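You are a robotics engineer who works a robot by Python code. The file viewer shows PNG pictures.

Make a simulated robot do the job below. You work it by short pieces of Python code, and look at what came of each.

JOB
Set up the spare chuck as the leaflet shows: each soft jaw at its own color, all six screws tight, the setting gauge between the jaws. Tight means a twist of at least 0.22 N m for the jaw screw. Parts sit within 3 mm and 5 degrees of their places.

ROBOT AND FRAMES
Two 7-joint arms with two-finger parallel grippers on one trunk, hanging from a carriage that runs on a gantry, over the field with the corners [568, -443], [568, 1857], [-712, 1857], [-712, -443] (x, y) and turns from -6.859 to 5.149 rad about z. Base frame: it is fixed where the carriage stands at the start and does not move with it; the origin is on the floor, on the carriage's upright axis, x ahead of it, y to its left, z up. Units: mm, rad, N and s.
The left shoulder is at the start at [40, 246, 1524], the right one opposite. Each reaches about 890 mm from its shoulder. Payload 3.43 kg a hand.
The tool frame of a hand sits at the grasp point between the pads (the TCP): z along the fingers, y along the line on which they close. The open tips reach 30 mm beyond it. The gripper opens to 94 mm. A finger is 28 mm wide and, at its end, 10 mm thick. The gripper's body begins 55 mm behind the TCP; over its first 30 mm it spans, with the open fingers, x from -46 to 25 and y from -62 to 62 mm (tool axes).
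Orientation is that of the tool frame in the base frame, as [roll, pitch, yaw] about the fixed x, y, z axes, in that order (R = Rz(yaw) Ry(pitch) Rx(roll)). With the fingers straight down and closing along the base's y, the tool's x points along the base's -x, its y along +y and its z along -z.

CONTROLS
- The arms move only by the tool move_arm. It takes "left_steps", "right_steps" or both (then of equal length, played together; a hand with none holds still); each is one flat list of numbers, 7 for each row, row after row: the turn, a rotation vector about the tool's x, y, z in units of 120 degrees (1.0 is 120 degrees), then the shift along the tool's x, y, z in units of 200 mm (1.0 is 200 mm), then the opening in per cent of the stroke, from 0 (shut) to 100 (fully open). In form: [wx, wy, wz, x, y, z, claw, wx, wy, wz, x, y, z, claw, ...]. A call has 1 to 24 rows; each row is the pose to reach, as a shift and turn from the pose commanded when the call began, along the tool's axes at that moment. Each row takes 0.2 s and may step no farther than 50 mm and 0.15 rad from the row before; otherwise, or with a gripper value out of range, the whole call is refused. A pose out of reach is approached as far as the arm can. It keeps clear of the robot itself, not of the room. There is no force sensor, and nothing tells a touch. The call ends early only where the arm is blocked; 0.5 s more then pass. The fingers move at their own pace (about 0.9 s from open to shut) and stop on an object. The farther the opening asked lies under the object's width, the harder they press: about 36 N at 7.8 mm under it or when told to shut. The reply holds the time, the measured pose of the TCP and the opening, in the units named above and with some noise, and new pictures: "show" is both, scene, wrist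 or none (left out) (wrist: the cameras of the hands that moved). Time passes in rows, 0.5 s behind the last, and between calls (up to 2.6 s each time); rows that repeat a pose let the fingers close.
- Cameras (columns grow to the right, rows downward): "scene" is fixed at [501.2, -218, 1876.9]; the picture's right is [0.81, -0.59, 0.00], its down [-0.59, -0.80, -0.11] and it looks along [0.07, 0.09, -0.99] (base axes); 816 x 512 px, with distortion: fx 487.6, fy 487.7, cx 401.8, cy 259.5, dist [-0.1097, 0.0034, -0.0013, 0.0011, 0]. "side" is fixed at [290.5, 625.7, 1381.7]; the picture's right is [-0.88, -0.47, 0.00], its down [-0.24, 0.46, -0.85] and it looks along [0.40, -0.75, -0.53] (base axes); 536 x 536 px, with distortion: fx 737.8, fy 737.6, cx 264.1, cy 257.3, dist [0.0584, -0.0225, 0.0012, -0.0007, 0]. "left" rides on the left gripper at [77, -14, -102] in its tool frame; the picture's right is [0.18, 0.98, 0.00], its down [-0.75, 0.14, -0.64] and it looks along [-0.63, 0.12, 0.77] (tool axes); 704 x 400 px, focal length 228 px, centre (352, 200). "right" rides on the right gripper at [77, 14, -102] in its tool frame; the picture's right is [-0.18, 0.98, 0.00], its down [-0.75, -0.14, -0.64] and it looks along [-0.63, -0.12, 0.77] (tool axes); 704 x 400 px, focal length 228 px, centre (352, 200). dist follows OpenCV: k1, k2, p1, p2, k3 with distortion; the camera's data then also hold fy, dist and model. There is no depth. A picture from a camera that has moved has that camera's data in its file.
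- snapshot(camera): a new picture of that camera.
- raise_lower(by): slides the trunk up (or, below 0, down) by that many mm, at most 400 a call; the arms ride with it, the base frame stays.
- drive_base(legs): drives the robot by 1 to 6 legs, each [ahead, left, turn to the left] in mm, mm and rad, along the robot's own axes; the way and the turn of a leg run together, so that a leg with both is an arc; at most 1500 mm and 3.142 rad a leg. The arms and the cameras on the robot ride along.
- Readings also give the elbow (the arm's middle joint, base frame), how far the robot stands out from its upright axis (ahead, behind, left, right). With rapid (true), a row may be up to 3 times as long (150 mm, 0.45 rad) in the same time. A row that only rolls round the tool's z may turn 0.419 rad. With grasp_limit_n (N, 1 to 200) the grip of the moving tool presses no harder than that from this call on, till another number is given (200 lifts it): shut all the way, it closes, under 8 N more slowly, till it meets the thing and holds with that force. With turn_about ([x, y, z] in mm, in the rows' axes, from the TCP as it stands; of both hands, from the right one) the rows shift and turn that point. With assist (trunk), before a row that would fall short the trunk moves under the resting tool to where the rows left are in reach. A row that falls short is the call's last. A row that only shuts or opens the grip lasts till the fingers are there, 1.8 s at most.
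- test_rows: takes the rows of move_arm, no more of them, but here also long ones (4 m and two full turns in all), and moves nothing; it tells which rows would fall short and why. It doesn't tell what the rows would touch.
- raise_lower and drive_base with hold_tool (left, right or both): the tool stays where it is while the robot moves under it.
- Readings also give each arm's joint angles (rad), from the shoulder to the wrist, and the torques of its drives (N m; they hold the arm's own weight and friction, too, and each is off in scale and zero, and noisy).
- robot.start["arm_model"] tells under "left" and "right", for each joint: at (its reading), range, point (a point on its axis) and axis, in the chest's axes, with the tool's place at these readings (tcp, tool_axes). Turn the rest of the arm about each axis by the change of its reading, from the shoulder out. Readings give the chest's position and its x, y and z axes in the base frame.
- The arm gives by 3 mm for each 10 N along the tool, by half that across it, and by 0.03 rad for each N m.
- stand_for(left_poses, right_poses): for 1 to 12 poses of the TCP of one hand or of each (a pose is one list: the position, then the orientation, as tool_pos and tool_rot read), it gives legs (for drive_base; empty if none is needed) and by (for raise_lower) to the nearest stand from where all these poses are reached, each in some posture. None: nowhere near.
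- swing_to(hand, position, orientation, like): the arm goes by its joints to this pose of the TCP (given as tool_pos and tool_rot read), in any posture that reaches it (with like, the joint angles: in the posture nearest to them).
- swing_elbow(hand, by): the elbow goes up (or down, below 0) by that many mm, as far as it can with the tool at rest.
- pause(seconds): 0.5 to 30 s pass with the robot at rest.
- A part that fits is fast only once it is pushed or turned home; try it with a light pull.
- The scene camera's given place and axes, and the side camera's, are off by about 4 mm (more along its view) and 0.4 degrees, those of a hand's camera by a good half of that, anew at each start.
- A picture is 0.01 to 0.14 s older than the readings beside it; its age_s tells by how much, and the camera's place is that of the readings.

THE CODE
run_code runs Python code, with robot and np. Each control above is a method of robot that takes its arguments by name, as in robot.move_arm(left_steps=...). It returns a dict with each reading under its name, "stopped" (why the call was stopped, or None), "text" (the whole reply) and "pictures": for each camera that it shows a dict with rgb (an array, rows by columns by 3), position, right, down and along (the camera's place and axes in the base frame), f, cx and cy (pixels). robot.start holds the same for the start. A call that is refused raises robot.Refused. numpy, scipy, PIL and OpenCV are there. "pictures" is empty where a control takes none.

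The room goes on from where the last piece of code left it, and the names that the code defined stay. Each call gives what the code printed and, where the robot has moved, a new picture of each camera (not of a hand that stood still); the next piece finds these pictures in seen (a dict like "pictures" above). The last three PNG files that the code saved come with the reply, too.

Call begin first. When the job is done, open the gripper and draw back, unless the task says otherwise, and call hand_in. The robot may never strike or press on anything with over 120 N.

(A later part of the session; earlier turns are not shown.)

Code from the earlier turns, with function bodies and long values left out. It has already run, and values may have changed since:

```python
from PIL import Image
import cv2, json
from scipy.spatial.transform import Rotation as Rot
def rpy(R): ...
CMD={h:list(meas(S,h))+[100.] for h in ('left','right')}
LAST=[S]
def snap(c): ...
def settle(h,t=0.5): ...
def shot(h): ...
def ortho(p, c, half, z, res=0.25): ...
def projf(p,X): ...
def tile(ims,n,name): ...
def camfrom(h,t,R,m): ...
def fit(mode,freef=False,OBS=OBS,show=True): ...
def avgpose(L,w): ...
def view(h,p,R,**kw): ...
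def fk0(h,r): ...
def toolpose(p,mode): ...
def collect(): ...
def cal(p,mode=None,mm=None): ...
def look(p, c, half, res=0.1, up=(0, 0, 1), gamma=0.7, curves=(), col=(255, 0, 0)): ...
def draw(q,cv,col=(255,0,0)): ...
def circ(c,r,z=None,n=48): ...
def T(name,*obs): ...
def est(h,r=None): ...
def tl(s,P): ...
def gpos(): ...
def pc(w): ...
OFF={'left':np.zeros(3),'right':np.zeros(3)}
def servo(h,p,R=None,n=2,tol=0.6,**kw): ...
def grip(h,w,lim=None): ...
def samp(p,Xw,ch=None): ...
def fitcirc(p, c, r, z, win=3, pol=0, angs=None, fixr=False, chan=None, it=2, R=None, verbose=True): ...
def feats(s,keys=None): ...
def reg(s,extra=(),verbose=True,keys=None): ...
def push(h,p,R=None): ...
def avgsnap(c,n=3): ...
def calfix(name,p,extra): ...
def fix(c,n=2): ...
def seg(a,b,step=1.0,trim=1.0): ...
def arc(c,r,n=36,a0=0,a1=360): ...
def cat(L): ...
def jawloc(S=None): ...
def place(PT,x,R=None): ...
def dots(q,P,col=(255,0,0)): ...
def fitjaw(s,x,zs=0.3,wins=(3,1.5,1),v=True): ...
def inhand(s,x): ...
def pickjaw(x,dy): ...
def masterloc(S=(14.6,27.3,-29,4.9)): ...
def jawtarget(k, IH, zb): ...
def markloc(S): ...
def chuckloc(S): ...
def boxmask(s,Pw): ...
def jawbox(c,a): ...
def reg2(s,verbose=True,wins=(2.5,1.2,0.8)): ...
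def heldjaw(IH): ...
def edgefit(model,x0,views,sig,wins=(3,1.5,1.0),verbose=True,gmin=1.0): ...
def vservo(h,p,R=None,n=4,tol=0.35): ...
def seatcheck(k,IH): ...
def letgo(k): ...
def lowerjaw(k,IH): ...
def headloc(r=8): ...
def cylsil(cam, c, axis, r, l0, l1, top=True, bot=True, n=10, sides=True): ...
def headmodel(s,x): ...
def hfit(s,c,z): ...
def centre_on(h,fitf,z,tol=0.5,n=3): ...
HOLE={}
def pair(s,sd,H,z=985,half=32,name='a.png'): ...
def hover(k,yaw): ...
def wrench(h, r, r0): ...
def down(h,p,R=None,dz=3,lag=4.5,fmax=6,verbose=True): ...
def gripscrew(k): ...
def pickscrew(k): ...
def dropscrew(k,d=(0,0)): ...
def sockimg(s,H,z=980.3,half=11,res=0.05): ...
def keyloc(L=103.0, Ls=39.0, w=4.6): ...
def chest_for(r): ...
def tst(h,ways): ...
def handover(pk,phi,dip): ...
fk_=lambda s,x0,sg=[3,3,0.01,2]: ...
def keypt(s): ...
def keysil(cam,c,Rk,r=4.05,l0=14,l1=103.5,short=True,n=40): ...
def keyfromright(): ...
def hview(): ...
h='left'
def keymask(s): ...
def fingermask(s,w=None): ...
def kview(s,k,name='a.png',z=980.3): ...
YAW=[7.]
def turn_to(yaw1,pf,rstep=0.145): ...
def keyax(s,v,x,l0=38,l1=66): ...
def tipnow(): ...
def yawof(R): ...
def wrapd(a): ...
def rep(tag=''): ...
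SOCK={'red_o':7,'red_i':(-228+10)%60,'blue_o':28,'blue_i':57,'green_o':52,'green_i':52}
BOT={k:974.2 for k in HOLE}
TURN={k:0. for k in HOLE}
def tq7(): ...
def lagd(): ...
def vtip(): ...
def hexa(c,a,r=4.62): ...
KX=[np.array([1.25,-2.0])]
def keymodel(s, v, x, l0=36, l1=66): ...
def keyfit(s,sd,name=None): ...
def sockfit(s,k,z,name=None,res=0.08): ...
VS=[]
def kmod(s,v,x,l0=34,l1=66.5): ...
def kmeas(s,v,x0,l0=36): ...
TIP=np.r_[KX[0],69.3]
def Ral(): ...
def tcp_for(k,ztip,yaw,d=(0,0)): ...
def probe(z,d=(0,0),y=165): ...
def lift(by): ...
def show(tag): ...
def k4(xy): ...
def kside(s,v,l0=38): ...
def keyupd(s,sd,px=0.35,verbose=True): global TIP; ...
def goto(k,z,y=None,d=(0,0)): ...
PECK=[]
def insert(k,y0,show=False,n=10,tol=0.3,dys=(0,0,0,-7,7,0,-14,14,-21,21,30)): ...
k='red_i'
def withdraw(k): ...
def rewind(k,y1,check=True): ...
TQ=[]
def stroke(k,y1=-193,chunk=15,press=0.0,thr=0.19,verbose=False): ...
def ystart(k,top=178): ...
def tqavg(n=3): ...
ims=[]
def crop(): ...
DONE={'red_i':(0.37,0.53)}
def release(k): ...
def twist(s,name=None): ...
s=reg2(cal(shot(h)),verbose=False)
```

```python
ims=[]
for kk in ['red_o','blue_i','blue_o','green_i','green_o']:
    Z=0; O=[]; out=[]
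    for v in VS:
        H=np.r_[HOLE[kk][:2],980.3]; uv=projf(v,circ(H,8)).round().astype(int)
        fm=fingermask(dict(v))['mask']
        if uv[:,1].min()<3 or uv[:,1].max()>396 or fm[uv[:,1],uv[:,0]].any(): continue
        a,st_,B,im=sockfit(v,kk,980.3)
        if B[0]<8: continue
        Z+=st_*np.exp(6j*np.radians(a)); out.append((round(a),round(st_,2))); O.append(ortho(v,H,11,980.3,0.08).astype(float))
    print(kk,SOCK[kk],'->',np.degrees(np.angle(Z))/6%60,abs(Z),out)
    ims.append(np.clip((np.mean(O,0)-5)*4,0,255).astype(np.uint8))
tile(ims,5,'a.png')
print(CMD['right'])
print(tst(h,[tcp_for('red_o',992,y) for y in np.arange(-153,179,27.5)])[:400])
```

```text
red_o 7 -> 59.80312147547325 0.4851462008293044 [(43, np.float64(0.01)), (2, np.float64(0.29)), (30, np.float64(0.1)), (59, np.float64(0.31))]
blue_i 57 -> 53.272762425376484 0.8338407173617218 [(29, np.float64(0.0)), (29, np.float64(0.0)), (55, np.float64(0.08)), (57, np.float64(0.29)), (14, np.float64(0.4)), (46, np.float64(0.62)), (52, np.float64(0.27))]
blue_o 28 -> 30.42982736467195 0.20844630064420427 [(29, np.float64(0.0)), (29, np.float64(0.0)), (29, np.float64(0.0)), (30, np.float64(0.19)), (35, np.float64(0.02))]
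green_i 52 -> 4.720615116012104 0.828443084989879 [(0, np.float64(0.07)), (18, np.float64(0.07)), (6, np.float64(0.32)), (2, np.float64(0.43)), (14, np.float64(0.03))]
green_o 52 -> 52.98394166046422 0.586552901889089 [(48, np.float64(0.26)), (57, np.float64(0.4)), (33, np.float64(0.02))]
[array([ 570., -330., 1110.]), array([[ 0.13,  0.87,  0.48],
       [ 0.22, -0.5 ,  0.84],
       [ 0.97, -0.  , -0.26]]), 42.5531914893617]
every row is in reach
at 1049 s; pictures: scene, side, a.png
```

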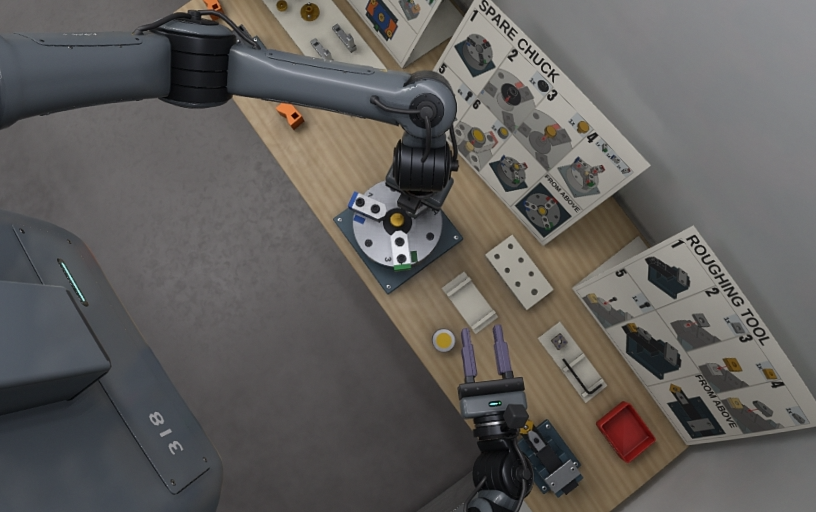

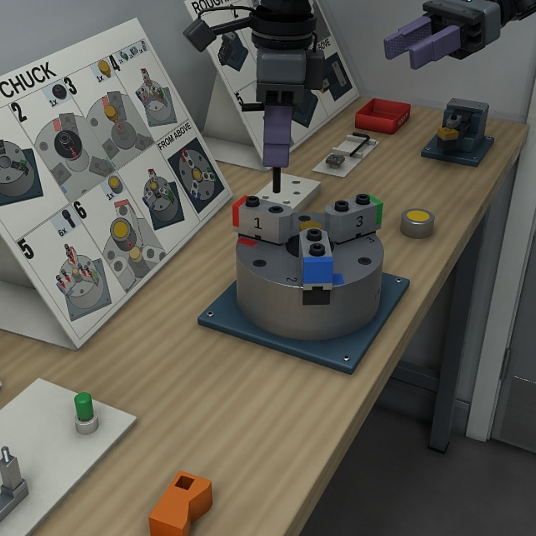

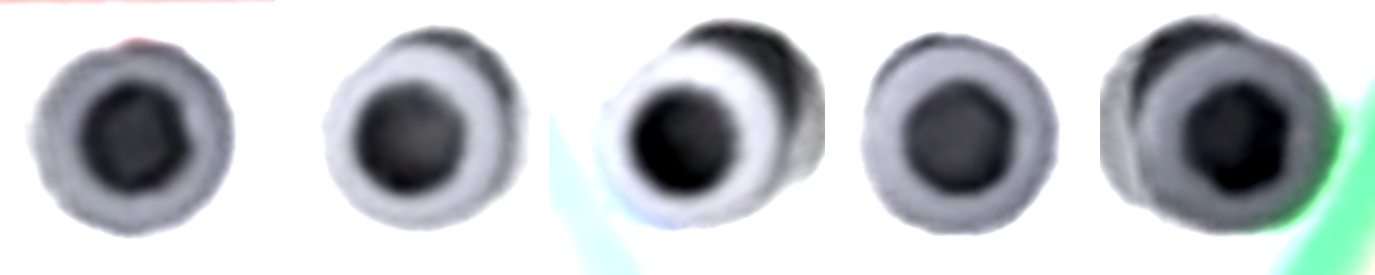

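```python
SOCK.update(red_o=56,blue_i=48,blue_o=22,green_i=54,green_o=46)
for kk in ['red_o','blue_i','blue_o','green_i','green_o']: BOT[kk]=973.3
k='red_o'; goto('red_i',998); goto(k,998); rewind(k,ystart(k),False)
ok=insert(k,ystart(k),True,n=6); print(ok)
if ok:
    seated=stroke(k,chunk=46,press=0.8); tv,s=vtip(); print(tv,seated); kview(s,k,'b.png')
```

```text
key [-2.68  1.86] side 60 [-0.85  0.53] 3.46 r3.8 left 55 -1.76 r3.7
  peck yaw 176 its 2 hover [ 0.1  -0.05  1.46] landed [ 0.42  0.   -0.61] F [ 0.26 -0.18  1.82]
  key [-3.05  2.02] side 60 [-0.85  0.52] 3.91 r4.1 left 46 -1.82 r3.7
  peck yaw 176 its 2 hover [-0.18 -0.19 -0.33] landed [ 0.12 -0.08 -0.85] F [-0.07 -0.62  2.73]
  key [-3.18  2.04] side 60 [-0.85  0.52] 3.99 r4.1 left 46 -1.83 r3.7
  peck yaw 176 its 7 hover [-0.16  0.18  0.26] landed [ 0.31  0.02 -0.95] F [ 0.31 -0.12  3.61]
  key [-3.39  2.05] side 60 [-0.85  0.52] 4.19 r3.8 left 48 -1.79 r3.8
  peck yaw 169 its 2 hover [ 0.22 -0.01  0.35] landed [ 0.74  0.05 -0.67] F [-2.42  0.59  4.59]
  key [-3.65  1.94] side 60 [-0.78  0.62] 4.30 r3.8 left 46 -1.63 r3.8
STOPPED None
t: 1100.6
left_tool_pos: [672.1, -62.4, 1051.3]
left_tool_rot: [-3.12, -0.042, 0.056]
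left_gripper_width: 11.4
left_joint angles: [0.194, -0.175, -0.513, 1.241, 0.766, -1.435, 2.974]
left_joint torques: [13.32, -5.76, -0.56, 9.18, -0.2, -0.09, -0.02]
left_elbow: [349.2, 57.7, 1300.8]
left hand out of reach, approached as far as the arm can: row 1 (row 1: the arm would meet the robot's body; short by 4.0 mm and 0.0 rad)
right_tool_pos: [568.1, -330.0, 1111.0]
right_tool_rot: [3.131, -1.306, 1.056]
right_gripper_width: 39.8
right_joint angles: [0.768, 1.007, -2.168, 1.576, 0.782, 0.436, -2.182]
right_joint torques: [11.37, 5.8, 4.93, 4.95, 1.87, 0.97, -0.05]
right_elbow: [388.2, -629.0, 1461.0]
left joints allow a turn about the tool's z of: [6.283, 0.0]
trunk travel left (down, up): [-773.0, 8.0]
robot x, y, heading: [220.2, -110.6, -0.004]
stands out: [552.0, 94.0, 313.0, 597.0]
chest position: [218.9, -111.0, 1619.6]
chest axes: [[1.0, -0.0022, 0.0], [0.0022, 1.0, 0.0], [0.0, 0.0, 1.0]]
Traceback (most recent call last):
  File "code105", line 41, in insert
    r=goto(k,hd-2.2); F=wrench(h,r,r0); tv,s=vtip(); dz=tv[2]-hd
  File "code105", line 24, in goto
    p,R=tcp_for(k,z,y,d); r=go(h,p+OFF[h],R,quiet=True); YAW[0]=y; return r
                            ~~^^^^^^^^^^^^^^^^^^^^^^^^^
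  File "code3", line 42, in go
    r=play(h,rows,**kw)
  File "code4", line 13, in play
    sync(h,r); raise RuntimeError('move stopped')
               ^^^^^^^^^^^^^^^^^^^^^^^^^^^^^^^^^^
RuntimeError: move stopped
at 1101 s; pictures: scene, left, side, a.png
```

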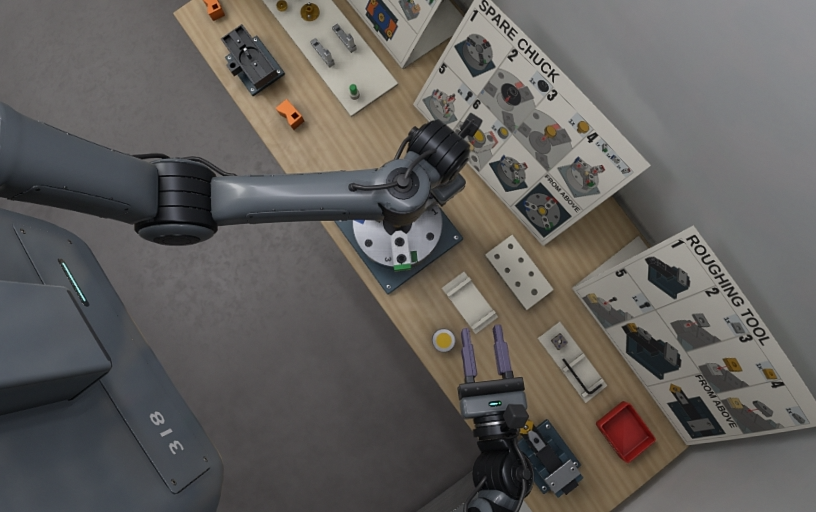

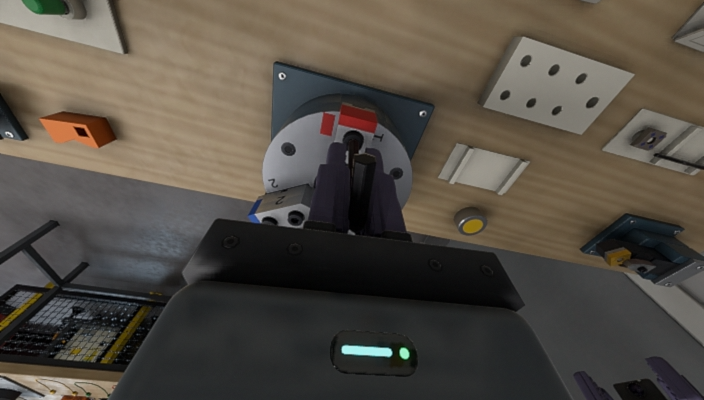

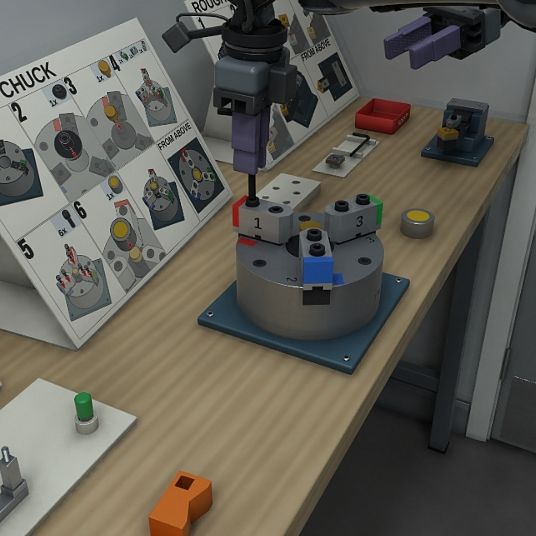

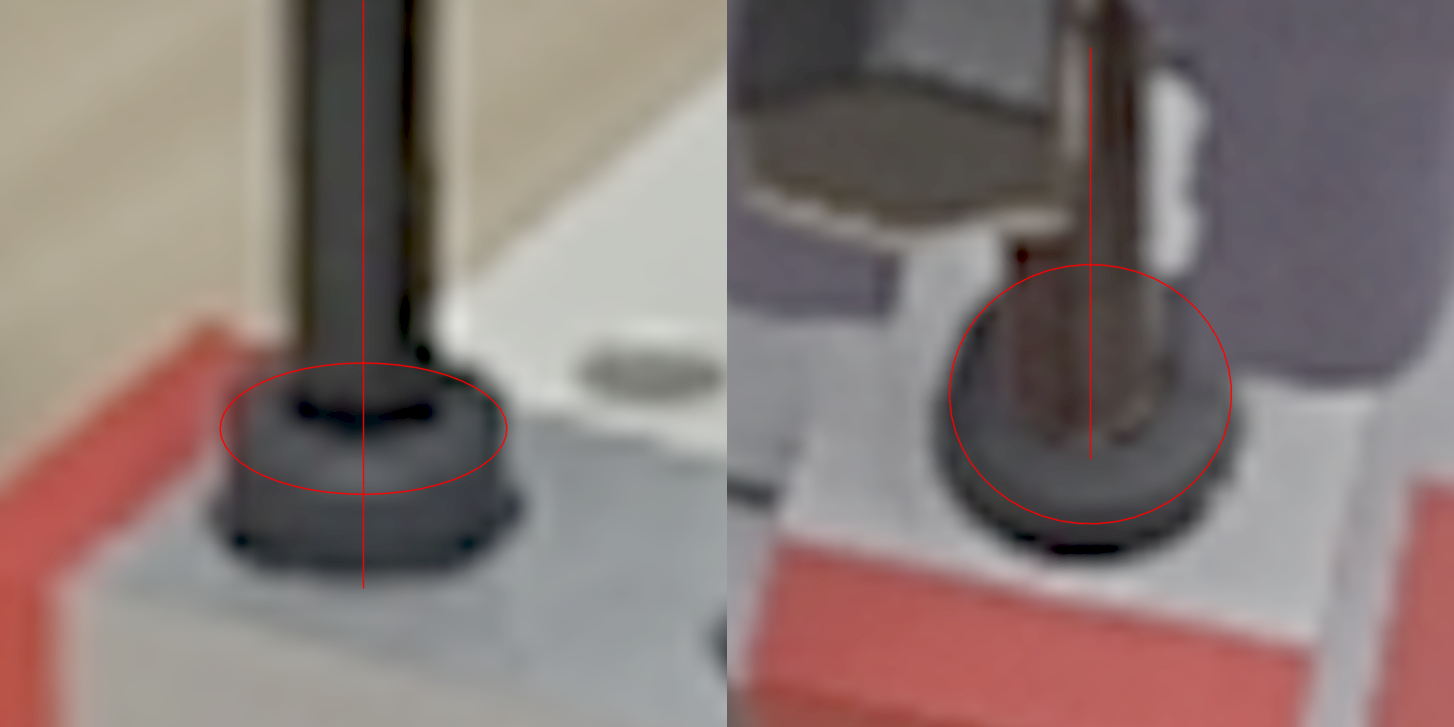

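```python
print(CMD[h][0],yawof(CMD[h][1])); YAW[0]=183
goto(k,992,176); goto(k,1002,170)
VS2=[]
for y in (170,130,90,27,-20):
    turn_to(y,lambda y:tcp_for(k,1002,y))
    s=reg2(cal(shot(h)),verbose=False); VS2.append(s)
    if y in (27,):
        sd=fix('side',3); keyupd(s,sd,0.1); sk=s
O=[ortho(s,HOLE[k],11,980.3,0.08).astype(float) for s in VS2]
ims=[np.clip((o-5)*4,0,255).astype(np.uint8) for o in O]
ims.append(np.clip((np.mean(O,0)-5)*4,0,255).astype(np.uint8))
tile(ims,3,'a.png')
print([np.round(sockfit(s,k,980.3)[:2],2) for s in VS2],twist(s))
c=tl(sk,TIP); q=look(sd,c,14,0.05,gamma=0.5,curves=[hexa(c,27+7,4.25)]); Image.fromarray(q['rgb']).save('b.png')
print(np.degrees(Rot.from_matrix(s['R']@CMD[h][1].T).as_rotvec()), s['t']-CMD[h][0]+OFF[h])
```

```text
[ 672.1  -62.4 1051.3] -176.7914363472674
  key [-4.15  2.26] side 60 [ 1.   -0.05] -4.07 r4.2 left 56 -1.88 r3.7
[array([21.93,  0.29]), array([50.93,  0.03]), array([12.72,  0.18]), array([21.63,  0.42]), array([28.6 ,  0.34])] (39, array([-5.57,  1.79,  4.15]))
[0.02 0.15 0.03] [-1.01 -0.71 -5.3 ]
at 1111 s; pictures: scene, left, side, a.png, b.png
```

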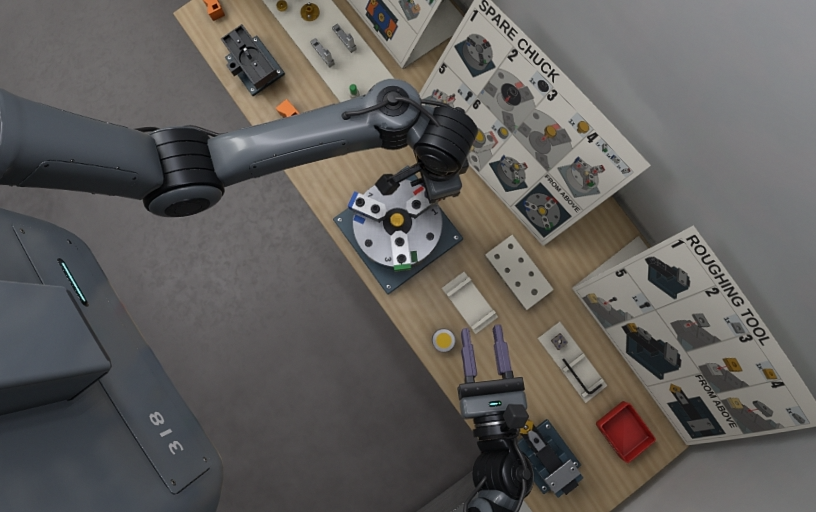

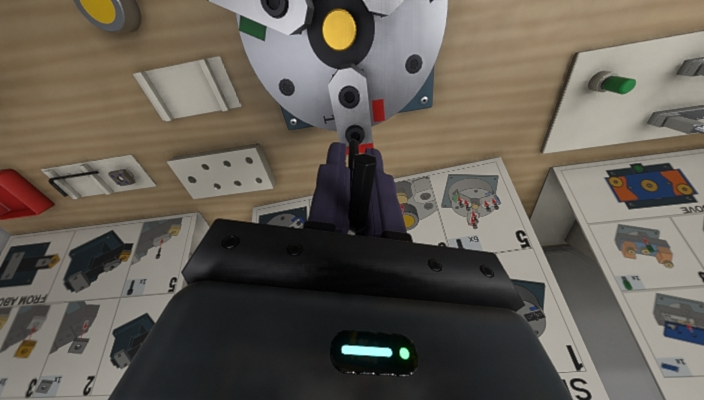

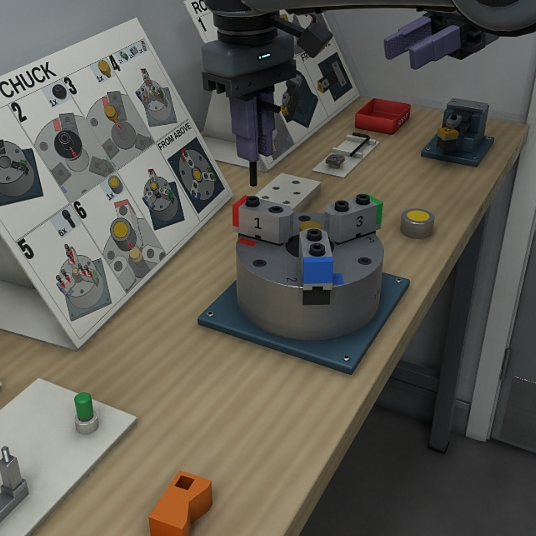

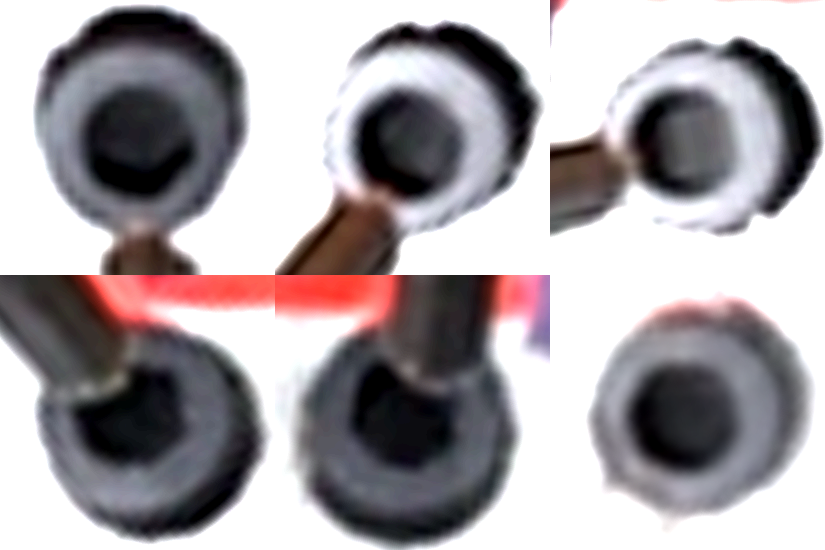

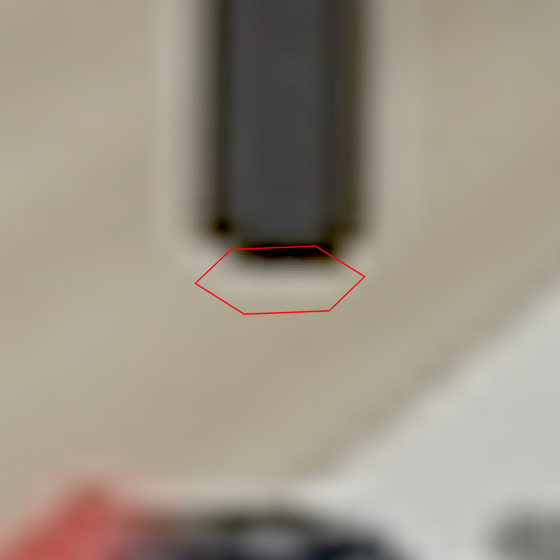

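```python
CMD[h][0]=CMD[h][0]+np.array([-1.0,-0.7,-5.0])
def insert(k,y0,show=False,n=8,tol=0.3,dys=(0,4,-8,16,-20,28,4,-8,16,-20,28),px=0.2):
    hd=BOT[k]+6.1
    turn_to(y0,lambda y:tcp_for(k,max(hd+13,990),y))
    s=reg2(cal(shot(h)),verbose=False); keyupd(s,fix('side',2),px)
    for att in range(n):
        y=y0+dys[att]
        if y>178: y-=60
        if abs(y-YAW[0])>7: turn_to(y,lambda y:tcp_for(k,hd+9,y))
        for i in range(6):
            goto(k,hd+5,y); goto(k,hd+1.8)
            tv,s=vtip(); e=tv-np.r_[HOLE[k][:2],hd+1.8]; assert np.abs(e).max()<4,e
            good=np.hypot(*e[:2])<tol+0.04*i
            OFF[h]=OFF[h]-e*[0,0,0.4]
            if good: break
            OFF[h]=OFF[h]-e*[0.6,0.6,0]
        r0=LAST[0]
        if show: kview(s,k,z=hd)
        r=goto(k,hd-2.0); F=wrench(h,r,r0); tv,s=vtip(); dz=tv[2]-hd
        print('  peck yaw',y,'its',i+1,'hover',e,'landed',tv-np.r_[HOLE[k][:2],hd],'F',F[:3]); PECK.append((k,y,e,tv-np.r_[HOLE[k][:2],hd],F))
        if dz>-1.1 and F[2]<2.2:
            r=goto(k,hd-3.0); F=wrench(h,r,r0); tv,s=vtip(); dz=tv[2]-hd; print('   more',tv-np.r_[HOLE[k][:2],hd],F[:3])
        if dz>-1.1:
            turn_to(y-12,lambda y:tcp_for(k,hd-2.3,y)); F=wrench(h,LAST[0],r0); tv,s=vtip(); dz=tv[2]-hd; print('   turned',tv-np.r_[HOLE[k][:2],hd],F[:3])
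        if dz<=-1.1:
            r=goto(k,hd-4.3); tv,s=vtip(); F=wrench(h,r,r0); print('  deeper',tv-np.r_[HOLE[k][:2],hd],F[:3])
            if tv[2]-hd<-2.7:
                r=goto(k,hd-6.3); tv,s=vtip(); F=wrench(h,r,r0); print('  bottom',tv-np.r_[HOLE[k][:2],hd],F[:3])
                if tv[2]-hd<-4.3: return True
        goto(k,hd+9); s=reg2(cal(shot(h)),verbose=False); keyupd(s,fix('side',2),px)
    return False
for kk in ['red_o','blue_i','blue_o','green_i','green_o']: BOT[kk]=972.5
goto(k,1000); print(vtip()[0])
ok=insert(k,56,False,n=6,dys=(4,16,-8,28,-20,4)); print(ok)
if ok:
    seated=stroke(k,chunk=46,press=0.6); tv,s=vtip(); print(tv,seated); kview(s,k,'b.png')
```

```text
[ 670.19  -63.2  1000.12]
  key [-4.44  2.3 ] side 60 [0.9  0.44] -2.78 r4.0 left 46 -1.85 r3.6
  peck yaw 60 its 5 hover [ 0.2  -0.09 -0.46] landed [ 0.23  0.05 -0.16] F [-5.47  2.43  7.02]
   turned [ 0.18  0.1  -0.47] [-3.71  2.29  6.99]
  key [-3.35 -1.08] side 60 [0.95 0.31] -3.26 r3.8 left 52 1.33 r3.6
  peck yaw 72 its 6 hover [-0.11  0.24  0.33] landed [-0.1   0.32  0.23] F [-3.64  1.27  6.75]
   turned [ 0.51 -0.41  0.07] [-2.61  0.3   7.41]
  key [-1.9  -1.41] side 60 [0.87 0.5 ] -2.08 r4.0 left 54 1.29 r3.6
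  peck yaw 48 its 6 hover [ 0.16 -0.61  0.21] landed [ 0.09 -0.43  0.09] F [-1.29  0.03  6.02]
   turned [ 0.48 -1.17  0.06] [-2.65  0.07  8.58]
  key [-4.37  2.35] side 60 [0.99 0.11] -4.00 r4.1 left 56 -2.16 r3.6
  peck yaw 84 its 2 hover [-0.25 -0.04  0.19] landed [ 0.7  -0.74  0.16] F [-3.05 -0.12  5.17]
   turned [ 0.89 -1.18 -0.03] [-0.17  0.08  4.06]
  key [-4.67  2.37] side 60 [0.74 0.68] -1.65 r4.3 left 46 -1.88 r3.6
  peck yaw 36 its 4 hover [-0.18 -0.25 -0.23] landed [ 0.03  0.15 -2.41] F [-1.81  0.66  0.76]
  deeper [ 0.58  0.31 -4.75] [-3.6   1.86  0.95]
  bottom [ 0.6   0.36 -5.76] [-3.77  1.06  4.26]
True
red_o turned 224 BOT 971.57 tq7 [-0.1  -0.03 -0.08 -0.08 -0.1 ] w 11.4
[670.8  -63.14 971.19] False
at 1179 s; pictures: scene, left, side, b.png
```

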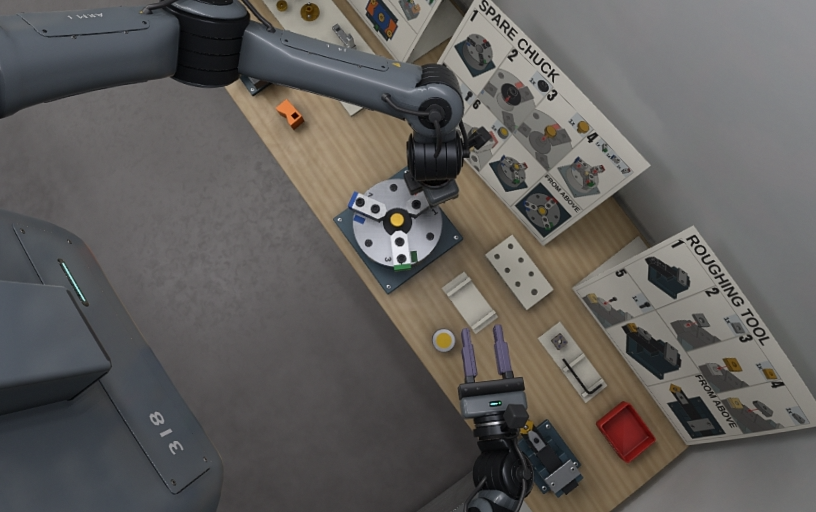

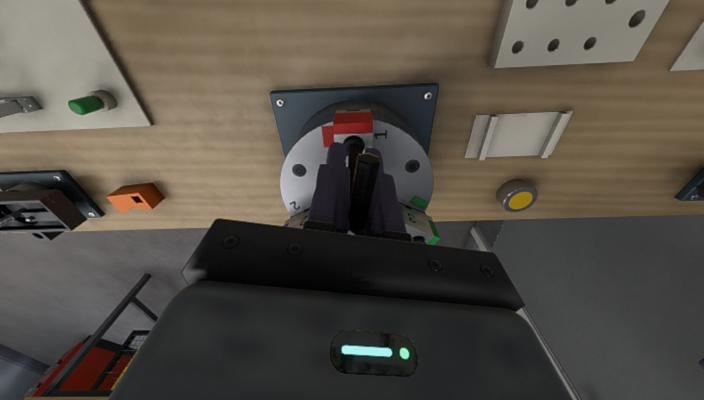

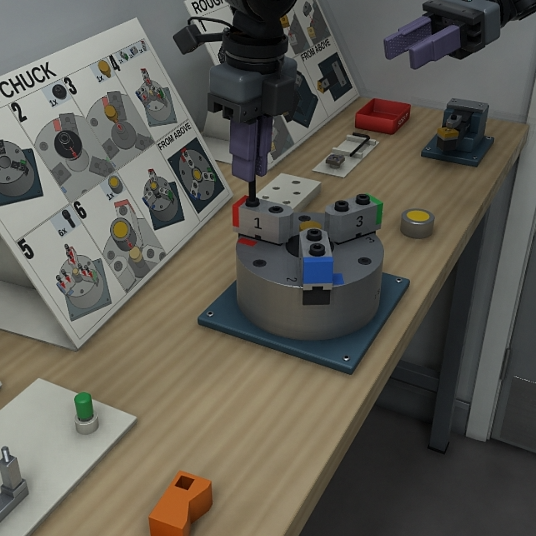

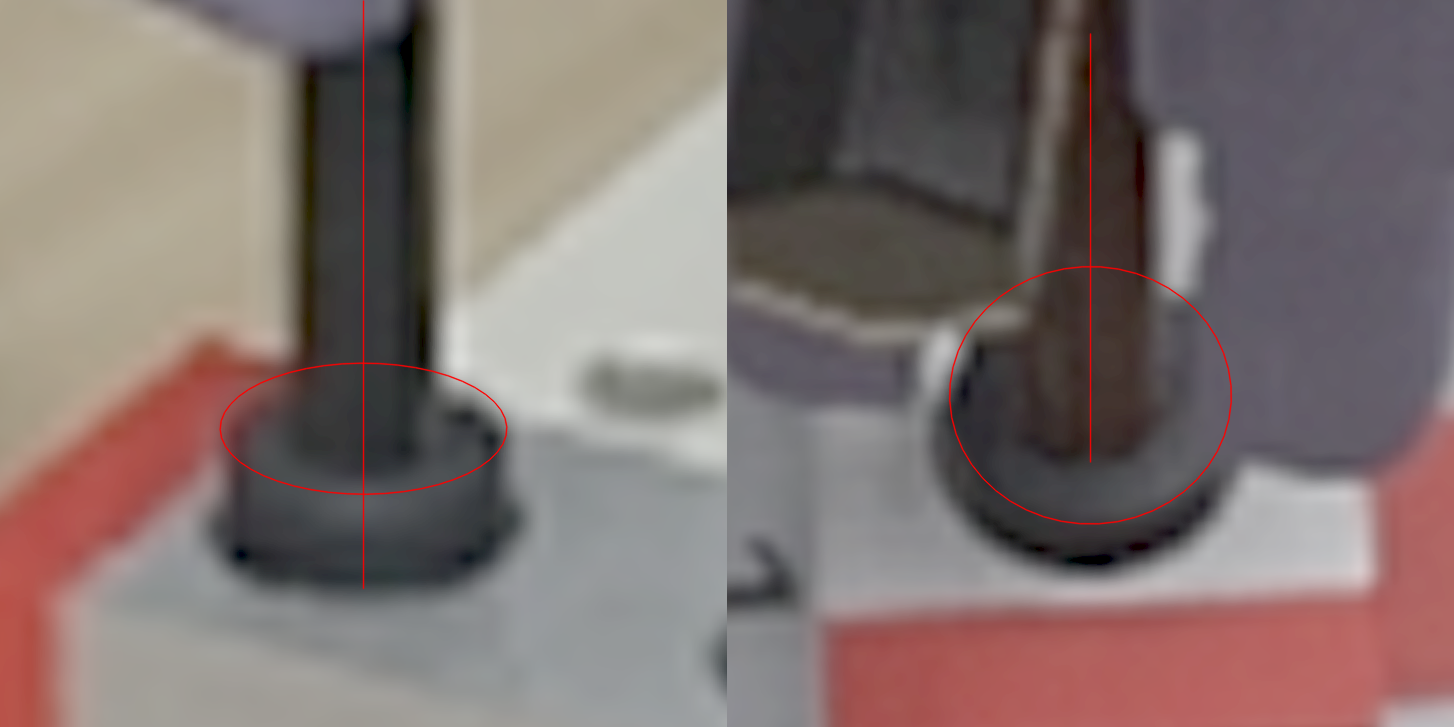

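```python
def kside(s,v,l0=38):
    xy=KX[0]; c=tl(s,[xy[0],xy[1],69.3]); u=np.cross(s['R'][:,2],c-v['position']); u=s['R'].T@(u/np.linalg.norm(u)); u=u[:2]
    best=None; left='cam' in v and v['cam']=='left'
    for d0 in ((0,-0.9,0.9) if left else (0,-1.3,1.3,-2.6,2.6)):
        x=edgefit(lambda x:kmod(s,v,np.r_[k4(xy+u*x[0]),x[1]],l0,65),[d0,3.75 if left else 4.0],[v],[3,0.2],wins=(1.3,0.9,0.8),verbose=False)
        sc=edgefit.inl-20*max(0,abs(x[1]-3.95)-0.45)-(25*max(0,abs(x[0])-1.0) if left else 0)
        if best is None or sc>best[0]+2: best=(sc,x)
        if best[0]>=54: break
    return best[0],u,u@xy+best[1][0],best[1][1]
def keyupd(s,sd,px=0.35,verbose=True):
    global TIP
    s2={k:v for k,v in s.items() if k!='mask'}
    a=kside(s,sd); b=kside(s,s2,49)
    A=[];B=[]
    for (n,u,mm,rr),bias in ((a,0.2),(b,-0.45)):
        wt=1 if n>=36 else 0.5 if n>=26 else 0.03
        A.append(u*wt); B.append((mm-bias)*wt)
    A+=[np.array([px,0]),np.array([0,.12])]; B+=[px*KX[0][0],.12*KX[0][1]]
    KX[0]=np.linalg.lstsq(np.array(A),np.array(B),rcond=None)[0]; TIP=np.r_[KX[0],69.3]
    if verbose: print('  key',KX[0],'side %d %s %.2f r%.1f'%(a[0],np.round(a[1],2),a[2],a[3]),'left %d %.2f r%.1f'%(b[0],b[2],b[3]))
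    assert abs(KX[0][0])<9 and abs(KX[0][1])<4.5
def stroke(k,y1=-198,press=0.0,thr=0.17):
    y0=YAW[0]; b0=BOT[k]; L=[]; seated=False; pf=lambda y:tcp_for(k,b0-press+(y-y0)/360*1.5,y)
    while YAW[0]>y1+0.01:
        done=TURN[k]+y0-YAW[0]
        ch=41 if done<1260 else 16
        turn_to(max(y1,YAW[0]-ch),pf)
        t7=tq7(); L.append(t7); TQ.append((k,TURN[k]+y0-YAW[0],t7,lagd(),LAST[0][h+'_gripper_width']))
        if -t7>thr or lagd()>0.9:
            settle(h); t2=tq7()
            if -(t7+t2)/2>thr or lagd()>0.9: seated=True; break
    d=y0-YAW[0]-5; TURN[k]+=d; BOT[k]=b0-d/360*1.5
    print(k,'yaw',YAW[0],'turned',round(TURN[k]),'BOT %.2f'%BOT[k],'tq7',np.array(L),'w',LAST[0][h+'_gripper_width'])
    return seated
def tighten(k,goal=0.34):
    A=[]
    while YAW[0]>-236:
        turn_to(YAW[0]-6,lambda y:tcp_for(k,BOT[k]+0.6,y)); TURN[k]+=6; t0=tq7(); a,b=tqavg(2); A.append((-t0,-a))
        print('  tighten',round(YAW[0]),t0,round(a,3),'lag',round(b,2),'w',LAST[0][h+'_gripper_width'])
        if -a>goal or (len(A)>1 and (A[-1][0]+A[-2][0])/2>0.45) or len(A)>=12: DONE[k]=(max(x[1] for x in A),max(x[0] for x in A)); return True
    return False
def ystart(k,top=172): return top-(top-SOCK[k])%60
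def cycle(k):
    withdraw(k); rewind(k,ystart(k))
    if not insert(k,ystart(k),n=6,dys=(0,0,4,-4,12,-12)): raise RuntimeError('not in')
    seated=stroke(k); tv,s=vtip(); print(' tip',tv,seated); return seated
for it in range(4):
    seated=cycle(k)
    if seated: break
tv,s=vtip(); kview(s,k)
```

```text
key [-5.09  2.45] side 60 [-1.    0.01] 5.33 r4.3 left 60 -1.87 r3.7
  key [-5.23  2.3 ] side 60 [-0.82  0.58] 5.81 r4.1 left 60 -1.69 r3.8
  peck yaw 172.0 its 1 hover [-0.12  0.08  0.11] landed [ 0.61 -0.29 -1.58] F [0.21 0.18 0.77]
  deeper [ 0.59 -0.22 -3.82] [-1.23  1.37  1.73]
  bottom [ 0.13 -0.68 -6.14] [ 2.14  1.11 -0.6 ]
red_o yaw -198.0 turned 589 BOT 970.05 tq7 [-0.06 -0.01 -0.08 -0.04 -0.05 -0.05 -0.01 -0.02 -0.08 -0.08] w 11.4
 tip [670.72 -63.61 969.69] False
  key [-4.77  2.03] side 60 [-1.  0.] 4.97 r4.2 left 60 -1.52 r3.9
  key [-4.5   1.96] side 60 [-0.76  0.65] 4.89 r4.2 left 60 -1.53 r3.8
  peck yaw 167.0 its 3 hover [-0.12 -0.18 -0.77] landed [ 0.22 -0.1  -1.8 ] F [ 0.86 -0.11 -0.36]
  deeper [ 0.23 -0.11 -4.61] [ 0.76  0.2  -0.62]
  bottom [ 0.25 -0.07 -6.21] [ 0.71 -0.24 -1.08]
red_o yaw -198.0 turned 949 BOT 968.55 tq7 [-0.06 -0.04  0.02 -0.07 -0.07 -0.07 -0.12 -0.08 -0.04] w 11.4
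 tip [670.23 -62.95 968.28] False
  key [-4.41  1.88] side 56 [-1.    0.01] 4.63 r4.6 left 60 -1.46 r3.8
  key [-4.15  1.82] side 60 [-0.76  0.65] 4.52 r4.1 left 60 -1.46 r3.8
  peck yaw 167.0 its 4 hover [0.12 0.1  0.31] landed [ 0.17  0.12 -1.21] F [-1.37  0.97  1.31]
  deeper [ 0.15  0.13 -4.45] [ 0.44  0.24 -0.55]
  bottom [ 0.29  0.51 -5.56] [-0.64  0.41  1.13]
red_o yaw -198.0 turned 1309 BOT 967.05 tq7 [-0.05 -0.03 -0.12 -0.01 -0.08 -0.06 -0.04 -0.1  -0.07 -0.03  0.02] w 11.4
 tip [670.27 -62.49 966.92] False
  key [-3.77  1.94] side 57 [-1.    0.01] 3.99 r4.5 left 60 -1.65 r3.9
  key [-3.43  1.85] side 60 [-0.76  0.65] 3.99 r4.1 left 60 -1.62 r3.8
  peck yaw 167.0 its 3 hover [ 0.04 -0.02 -0.2 ] landed [ 0.03 -0.01 -2.06] F [ 0.32 -0.08  0.59]
  deeper [ 0.08  0.   -4.91] [ 1.96  0.32 -0.85]
  bottom [ 0.39  0.2  -5.9 ] [-1.58  0.06  2.07]
red_o yaw 55.0 turned 1416 BOT 966.60 tq7 [ 0.02 -0.04 -0.05 -0.04 -0.09 -0.17 -0.29] w 11.4
 tip [670.39 -63.41 966.78] True
at 1310 s; pictures: scene, left, side, a.png
```

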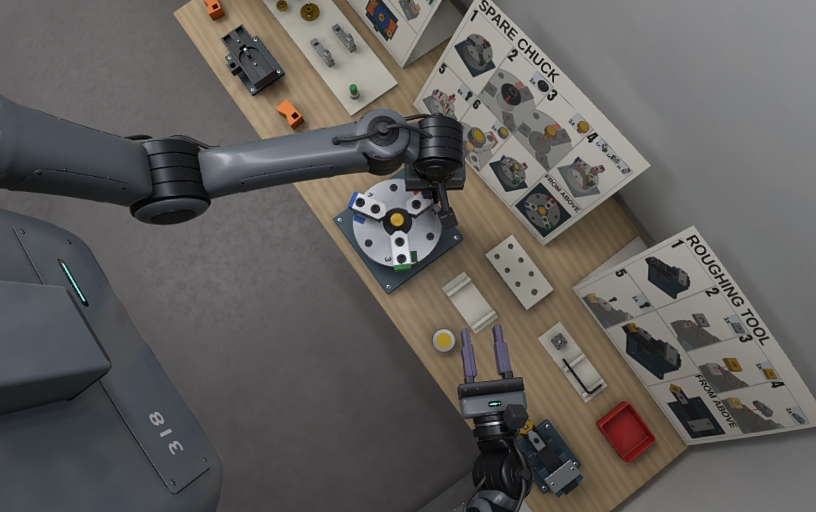

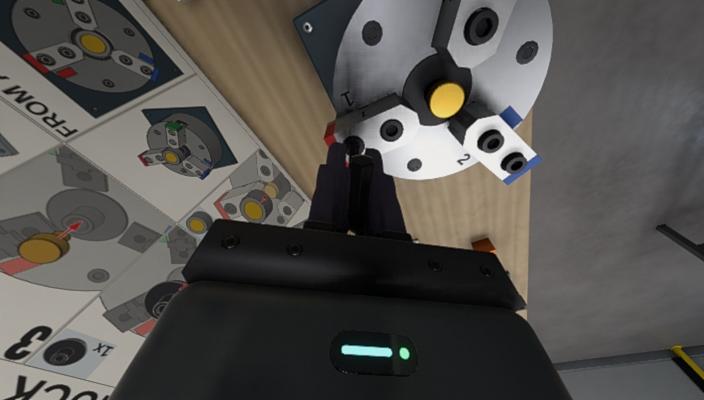

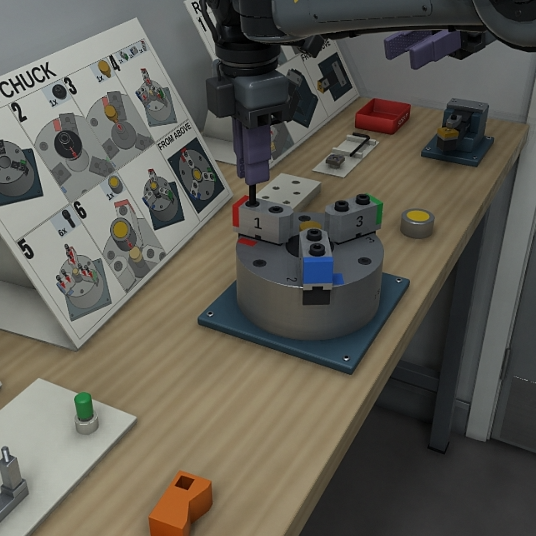

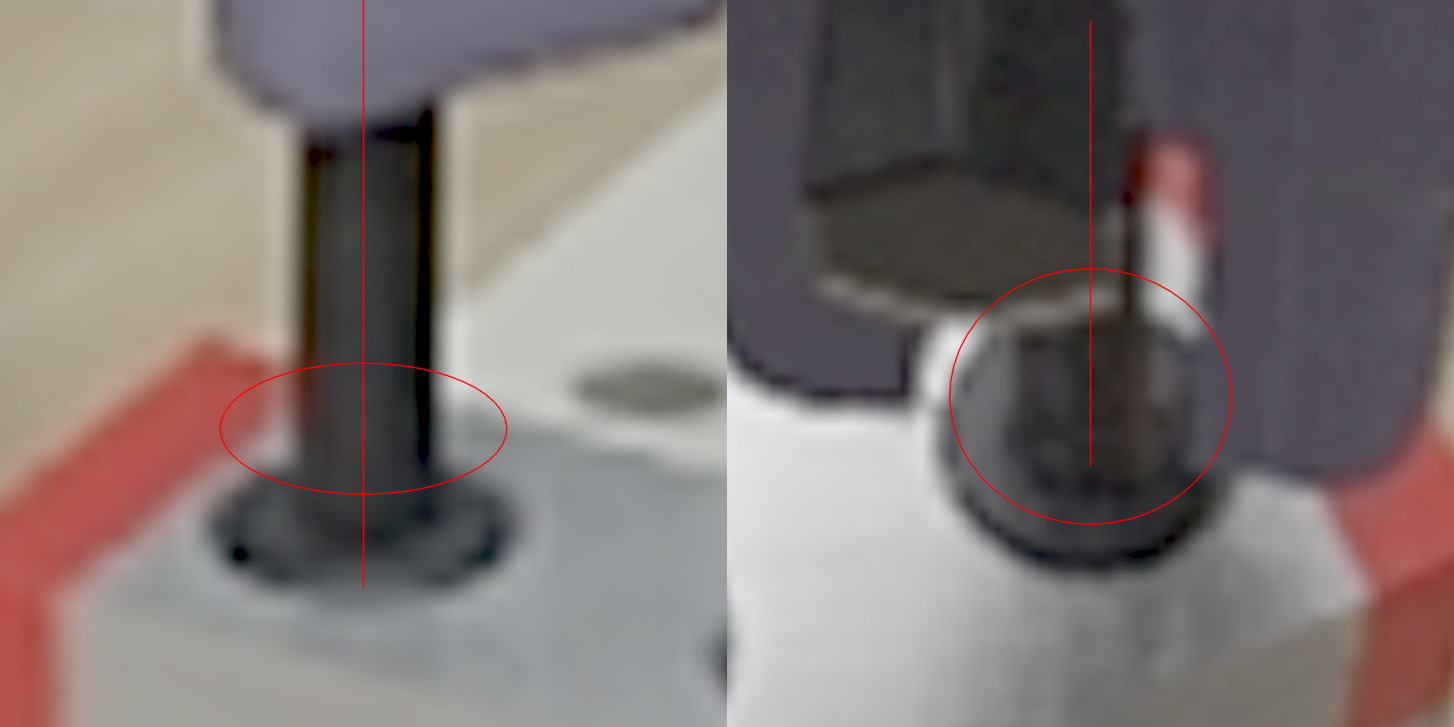

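```python
print(tighten(k),DONE); release(k)
def survey(k,yaws=(60,27,-10,-50,-90)):
    V=[]
    for y in yaws:
        turn_to(y,lambda y:tcp_for(k,1004,y))
        s=reg2(cal(shot(h)),verbose=False); V.append(s)
        if y in (27,-153): keyupd(s,fix('side',2),0.1)
    O=[ortho(s,HOLE[k],11,980.3,0.08).astype(float) for s in V]
    ims=[np.clip((o-5)*(3.5 if np.median(o[60:215,60:215])<60 else 2),0,255).astype(np.uint8) for o in O]
    ims.append(np.clip((np.mean(O,0)-5)*3,0,255).astype(np.uint8))
    tile([cv2.resize(i,None,fx=1.4,fy=1.4) for i in ims],3,'a.png')
    print([np.round(sockfit(s,k,980.3)[:2],2) for s in V],twist(V[1]),twist(V[2]))
    return V
goto(k,1004); k='blue_i'; goto(k,1004)
print(tst(h,[tcp_for(k,975,y) for y in list(np.arange(YAW[0],-236,-30))+list(np.arange(-200,175,62))])[:300])
V=survey(k)
```

```text
tighten 49 -0.24 -0.215 lag 0.23 w 11.4
  tighten 43 -0.27 -0.24 lag 0.16 w 11.5
  tighten 37 -0.32 -0.32 lag 0.24 w 11.5
  tighten 31 -0.3 -0.34 lag 0.45 w 11.5
  tighten 25 -0.4 -0.36 lag 0.29 w 11.5
True {'red_i': (0.37, 0.53), 'red_o': (np.float64(0.36), 0.4)}
  back 28.0 0.0 -0.07 11.4
  out [670.81 -61.69 968.28] [ 2.48 -1.24 -7.07]
  out [670.68 -62.87 973.98] [ 2.26 -1.72  0.2 ]
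every row is in reach
  key [-2.95  1.67] side 60 [1.   0.04] -2.67 r4.2 left 58 -1.52 r3.8
[array([25.47,  0.1 ]), array([23.98,  0.06]), array([36.17,  0.14]), array([35.38,  0.25]), array([11.95,  0.26])] (40, array([-6.78,  1.72,  4.06])) (46, array([-7.46,  2.08,  4.07]))
at 1332 s; pictures: scene, left, side, a.png
```

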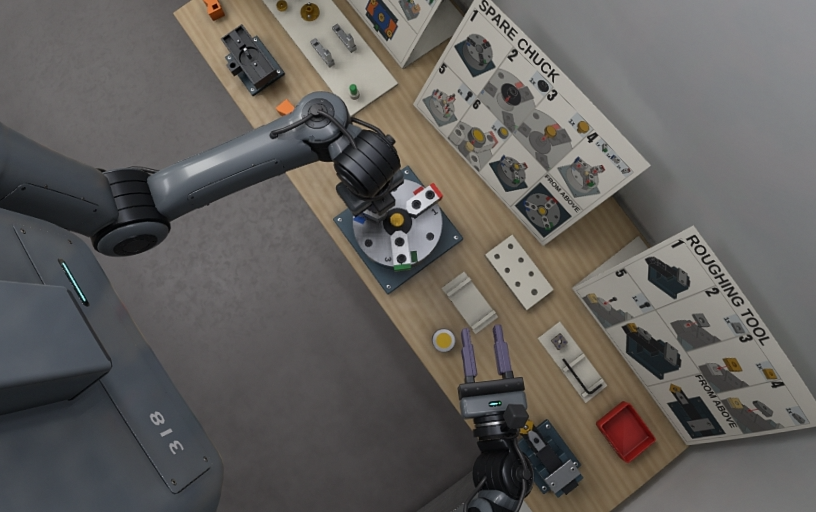

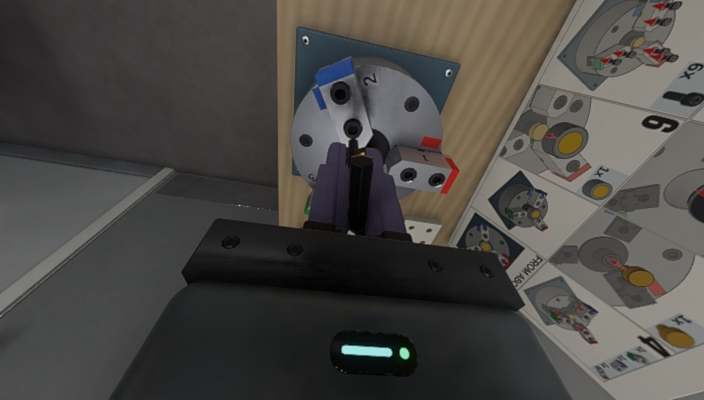

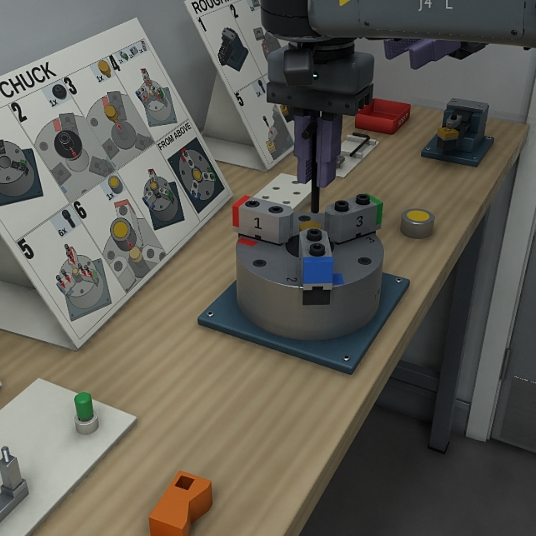

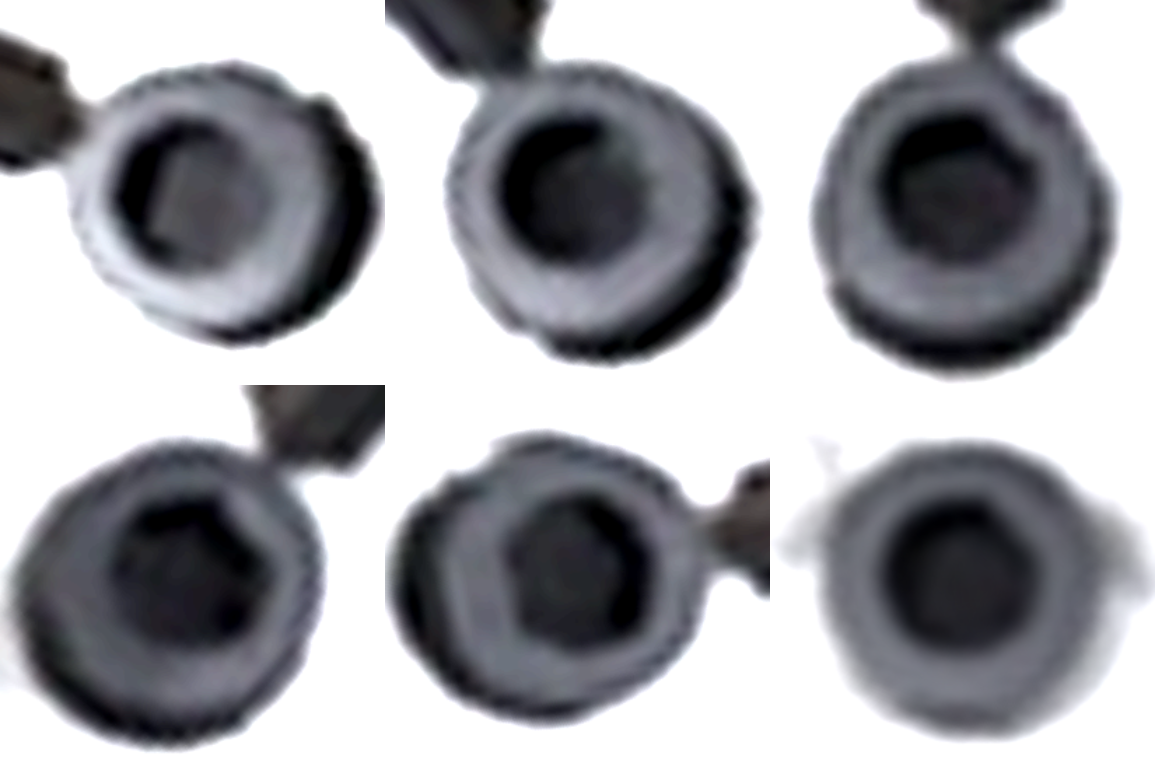

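```python
def release(k):
    for i in range(6):
        turn_to(YAW[0]+3,lambda y:tcp_for(k,BOT[k]+0.6,y)); t=tq7(); print('  back',YAW[0],t,round(lagd(),2),LAST[0][h+'_gripper_width'])
        if t>-0.07 and i>0: break
    r0=LAST[0]
    r=goto(k,BOT[k]+3.5); F=wrench(h,r,r0); print('  out',tipnow(),F[:3])
    r=goto(k,BOT[k]+7); F=wrench(h,r,r0); print('  out',tipnow(),F[:3])
    goto(k,BOT[k]+11); goto(k,996)
BOT[k]=973.0
ok=insert(k,43,True,n=5,dys=(3,12,-8,22,-20)); print(ok)
if ok:
    seated=stroke(k,press=0.6); tv,s=vtip(); print(tv,seated); kview(s,k,'b.png')
```

```text
key [-3.1   1.66] side 60 [0.95 0.32] -2.21 r3.8 left 60 -1.50 r3.7
  peck yaw 46 its 3 hover [ 0.16  0.27 -0.4 ] landed [ 0.19  0.13 -1.04] F [-3.3   1.02  3.95]
   turned [-0.23  0.5  -2.36] [ 0.36  0.14 -0.55]
  deeper [ 0.02 -0.12 -3.08] [-0.1   0.39  1.75]
  bottom [-0.04 -0.15 -5.08] [-1.51  0.6   2.18]
True
blue_i yaw -198.0 turned 227 BOT 972.05 tq7 [-0.1  -0.11 -0.02 -0.09 -0.04 -0.07] w 11.4
[569.94 -24.29 972.06] False
at 1354 s; pictures: scene, left, side, a.png, b.png
```

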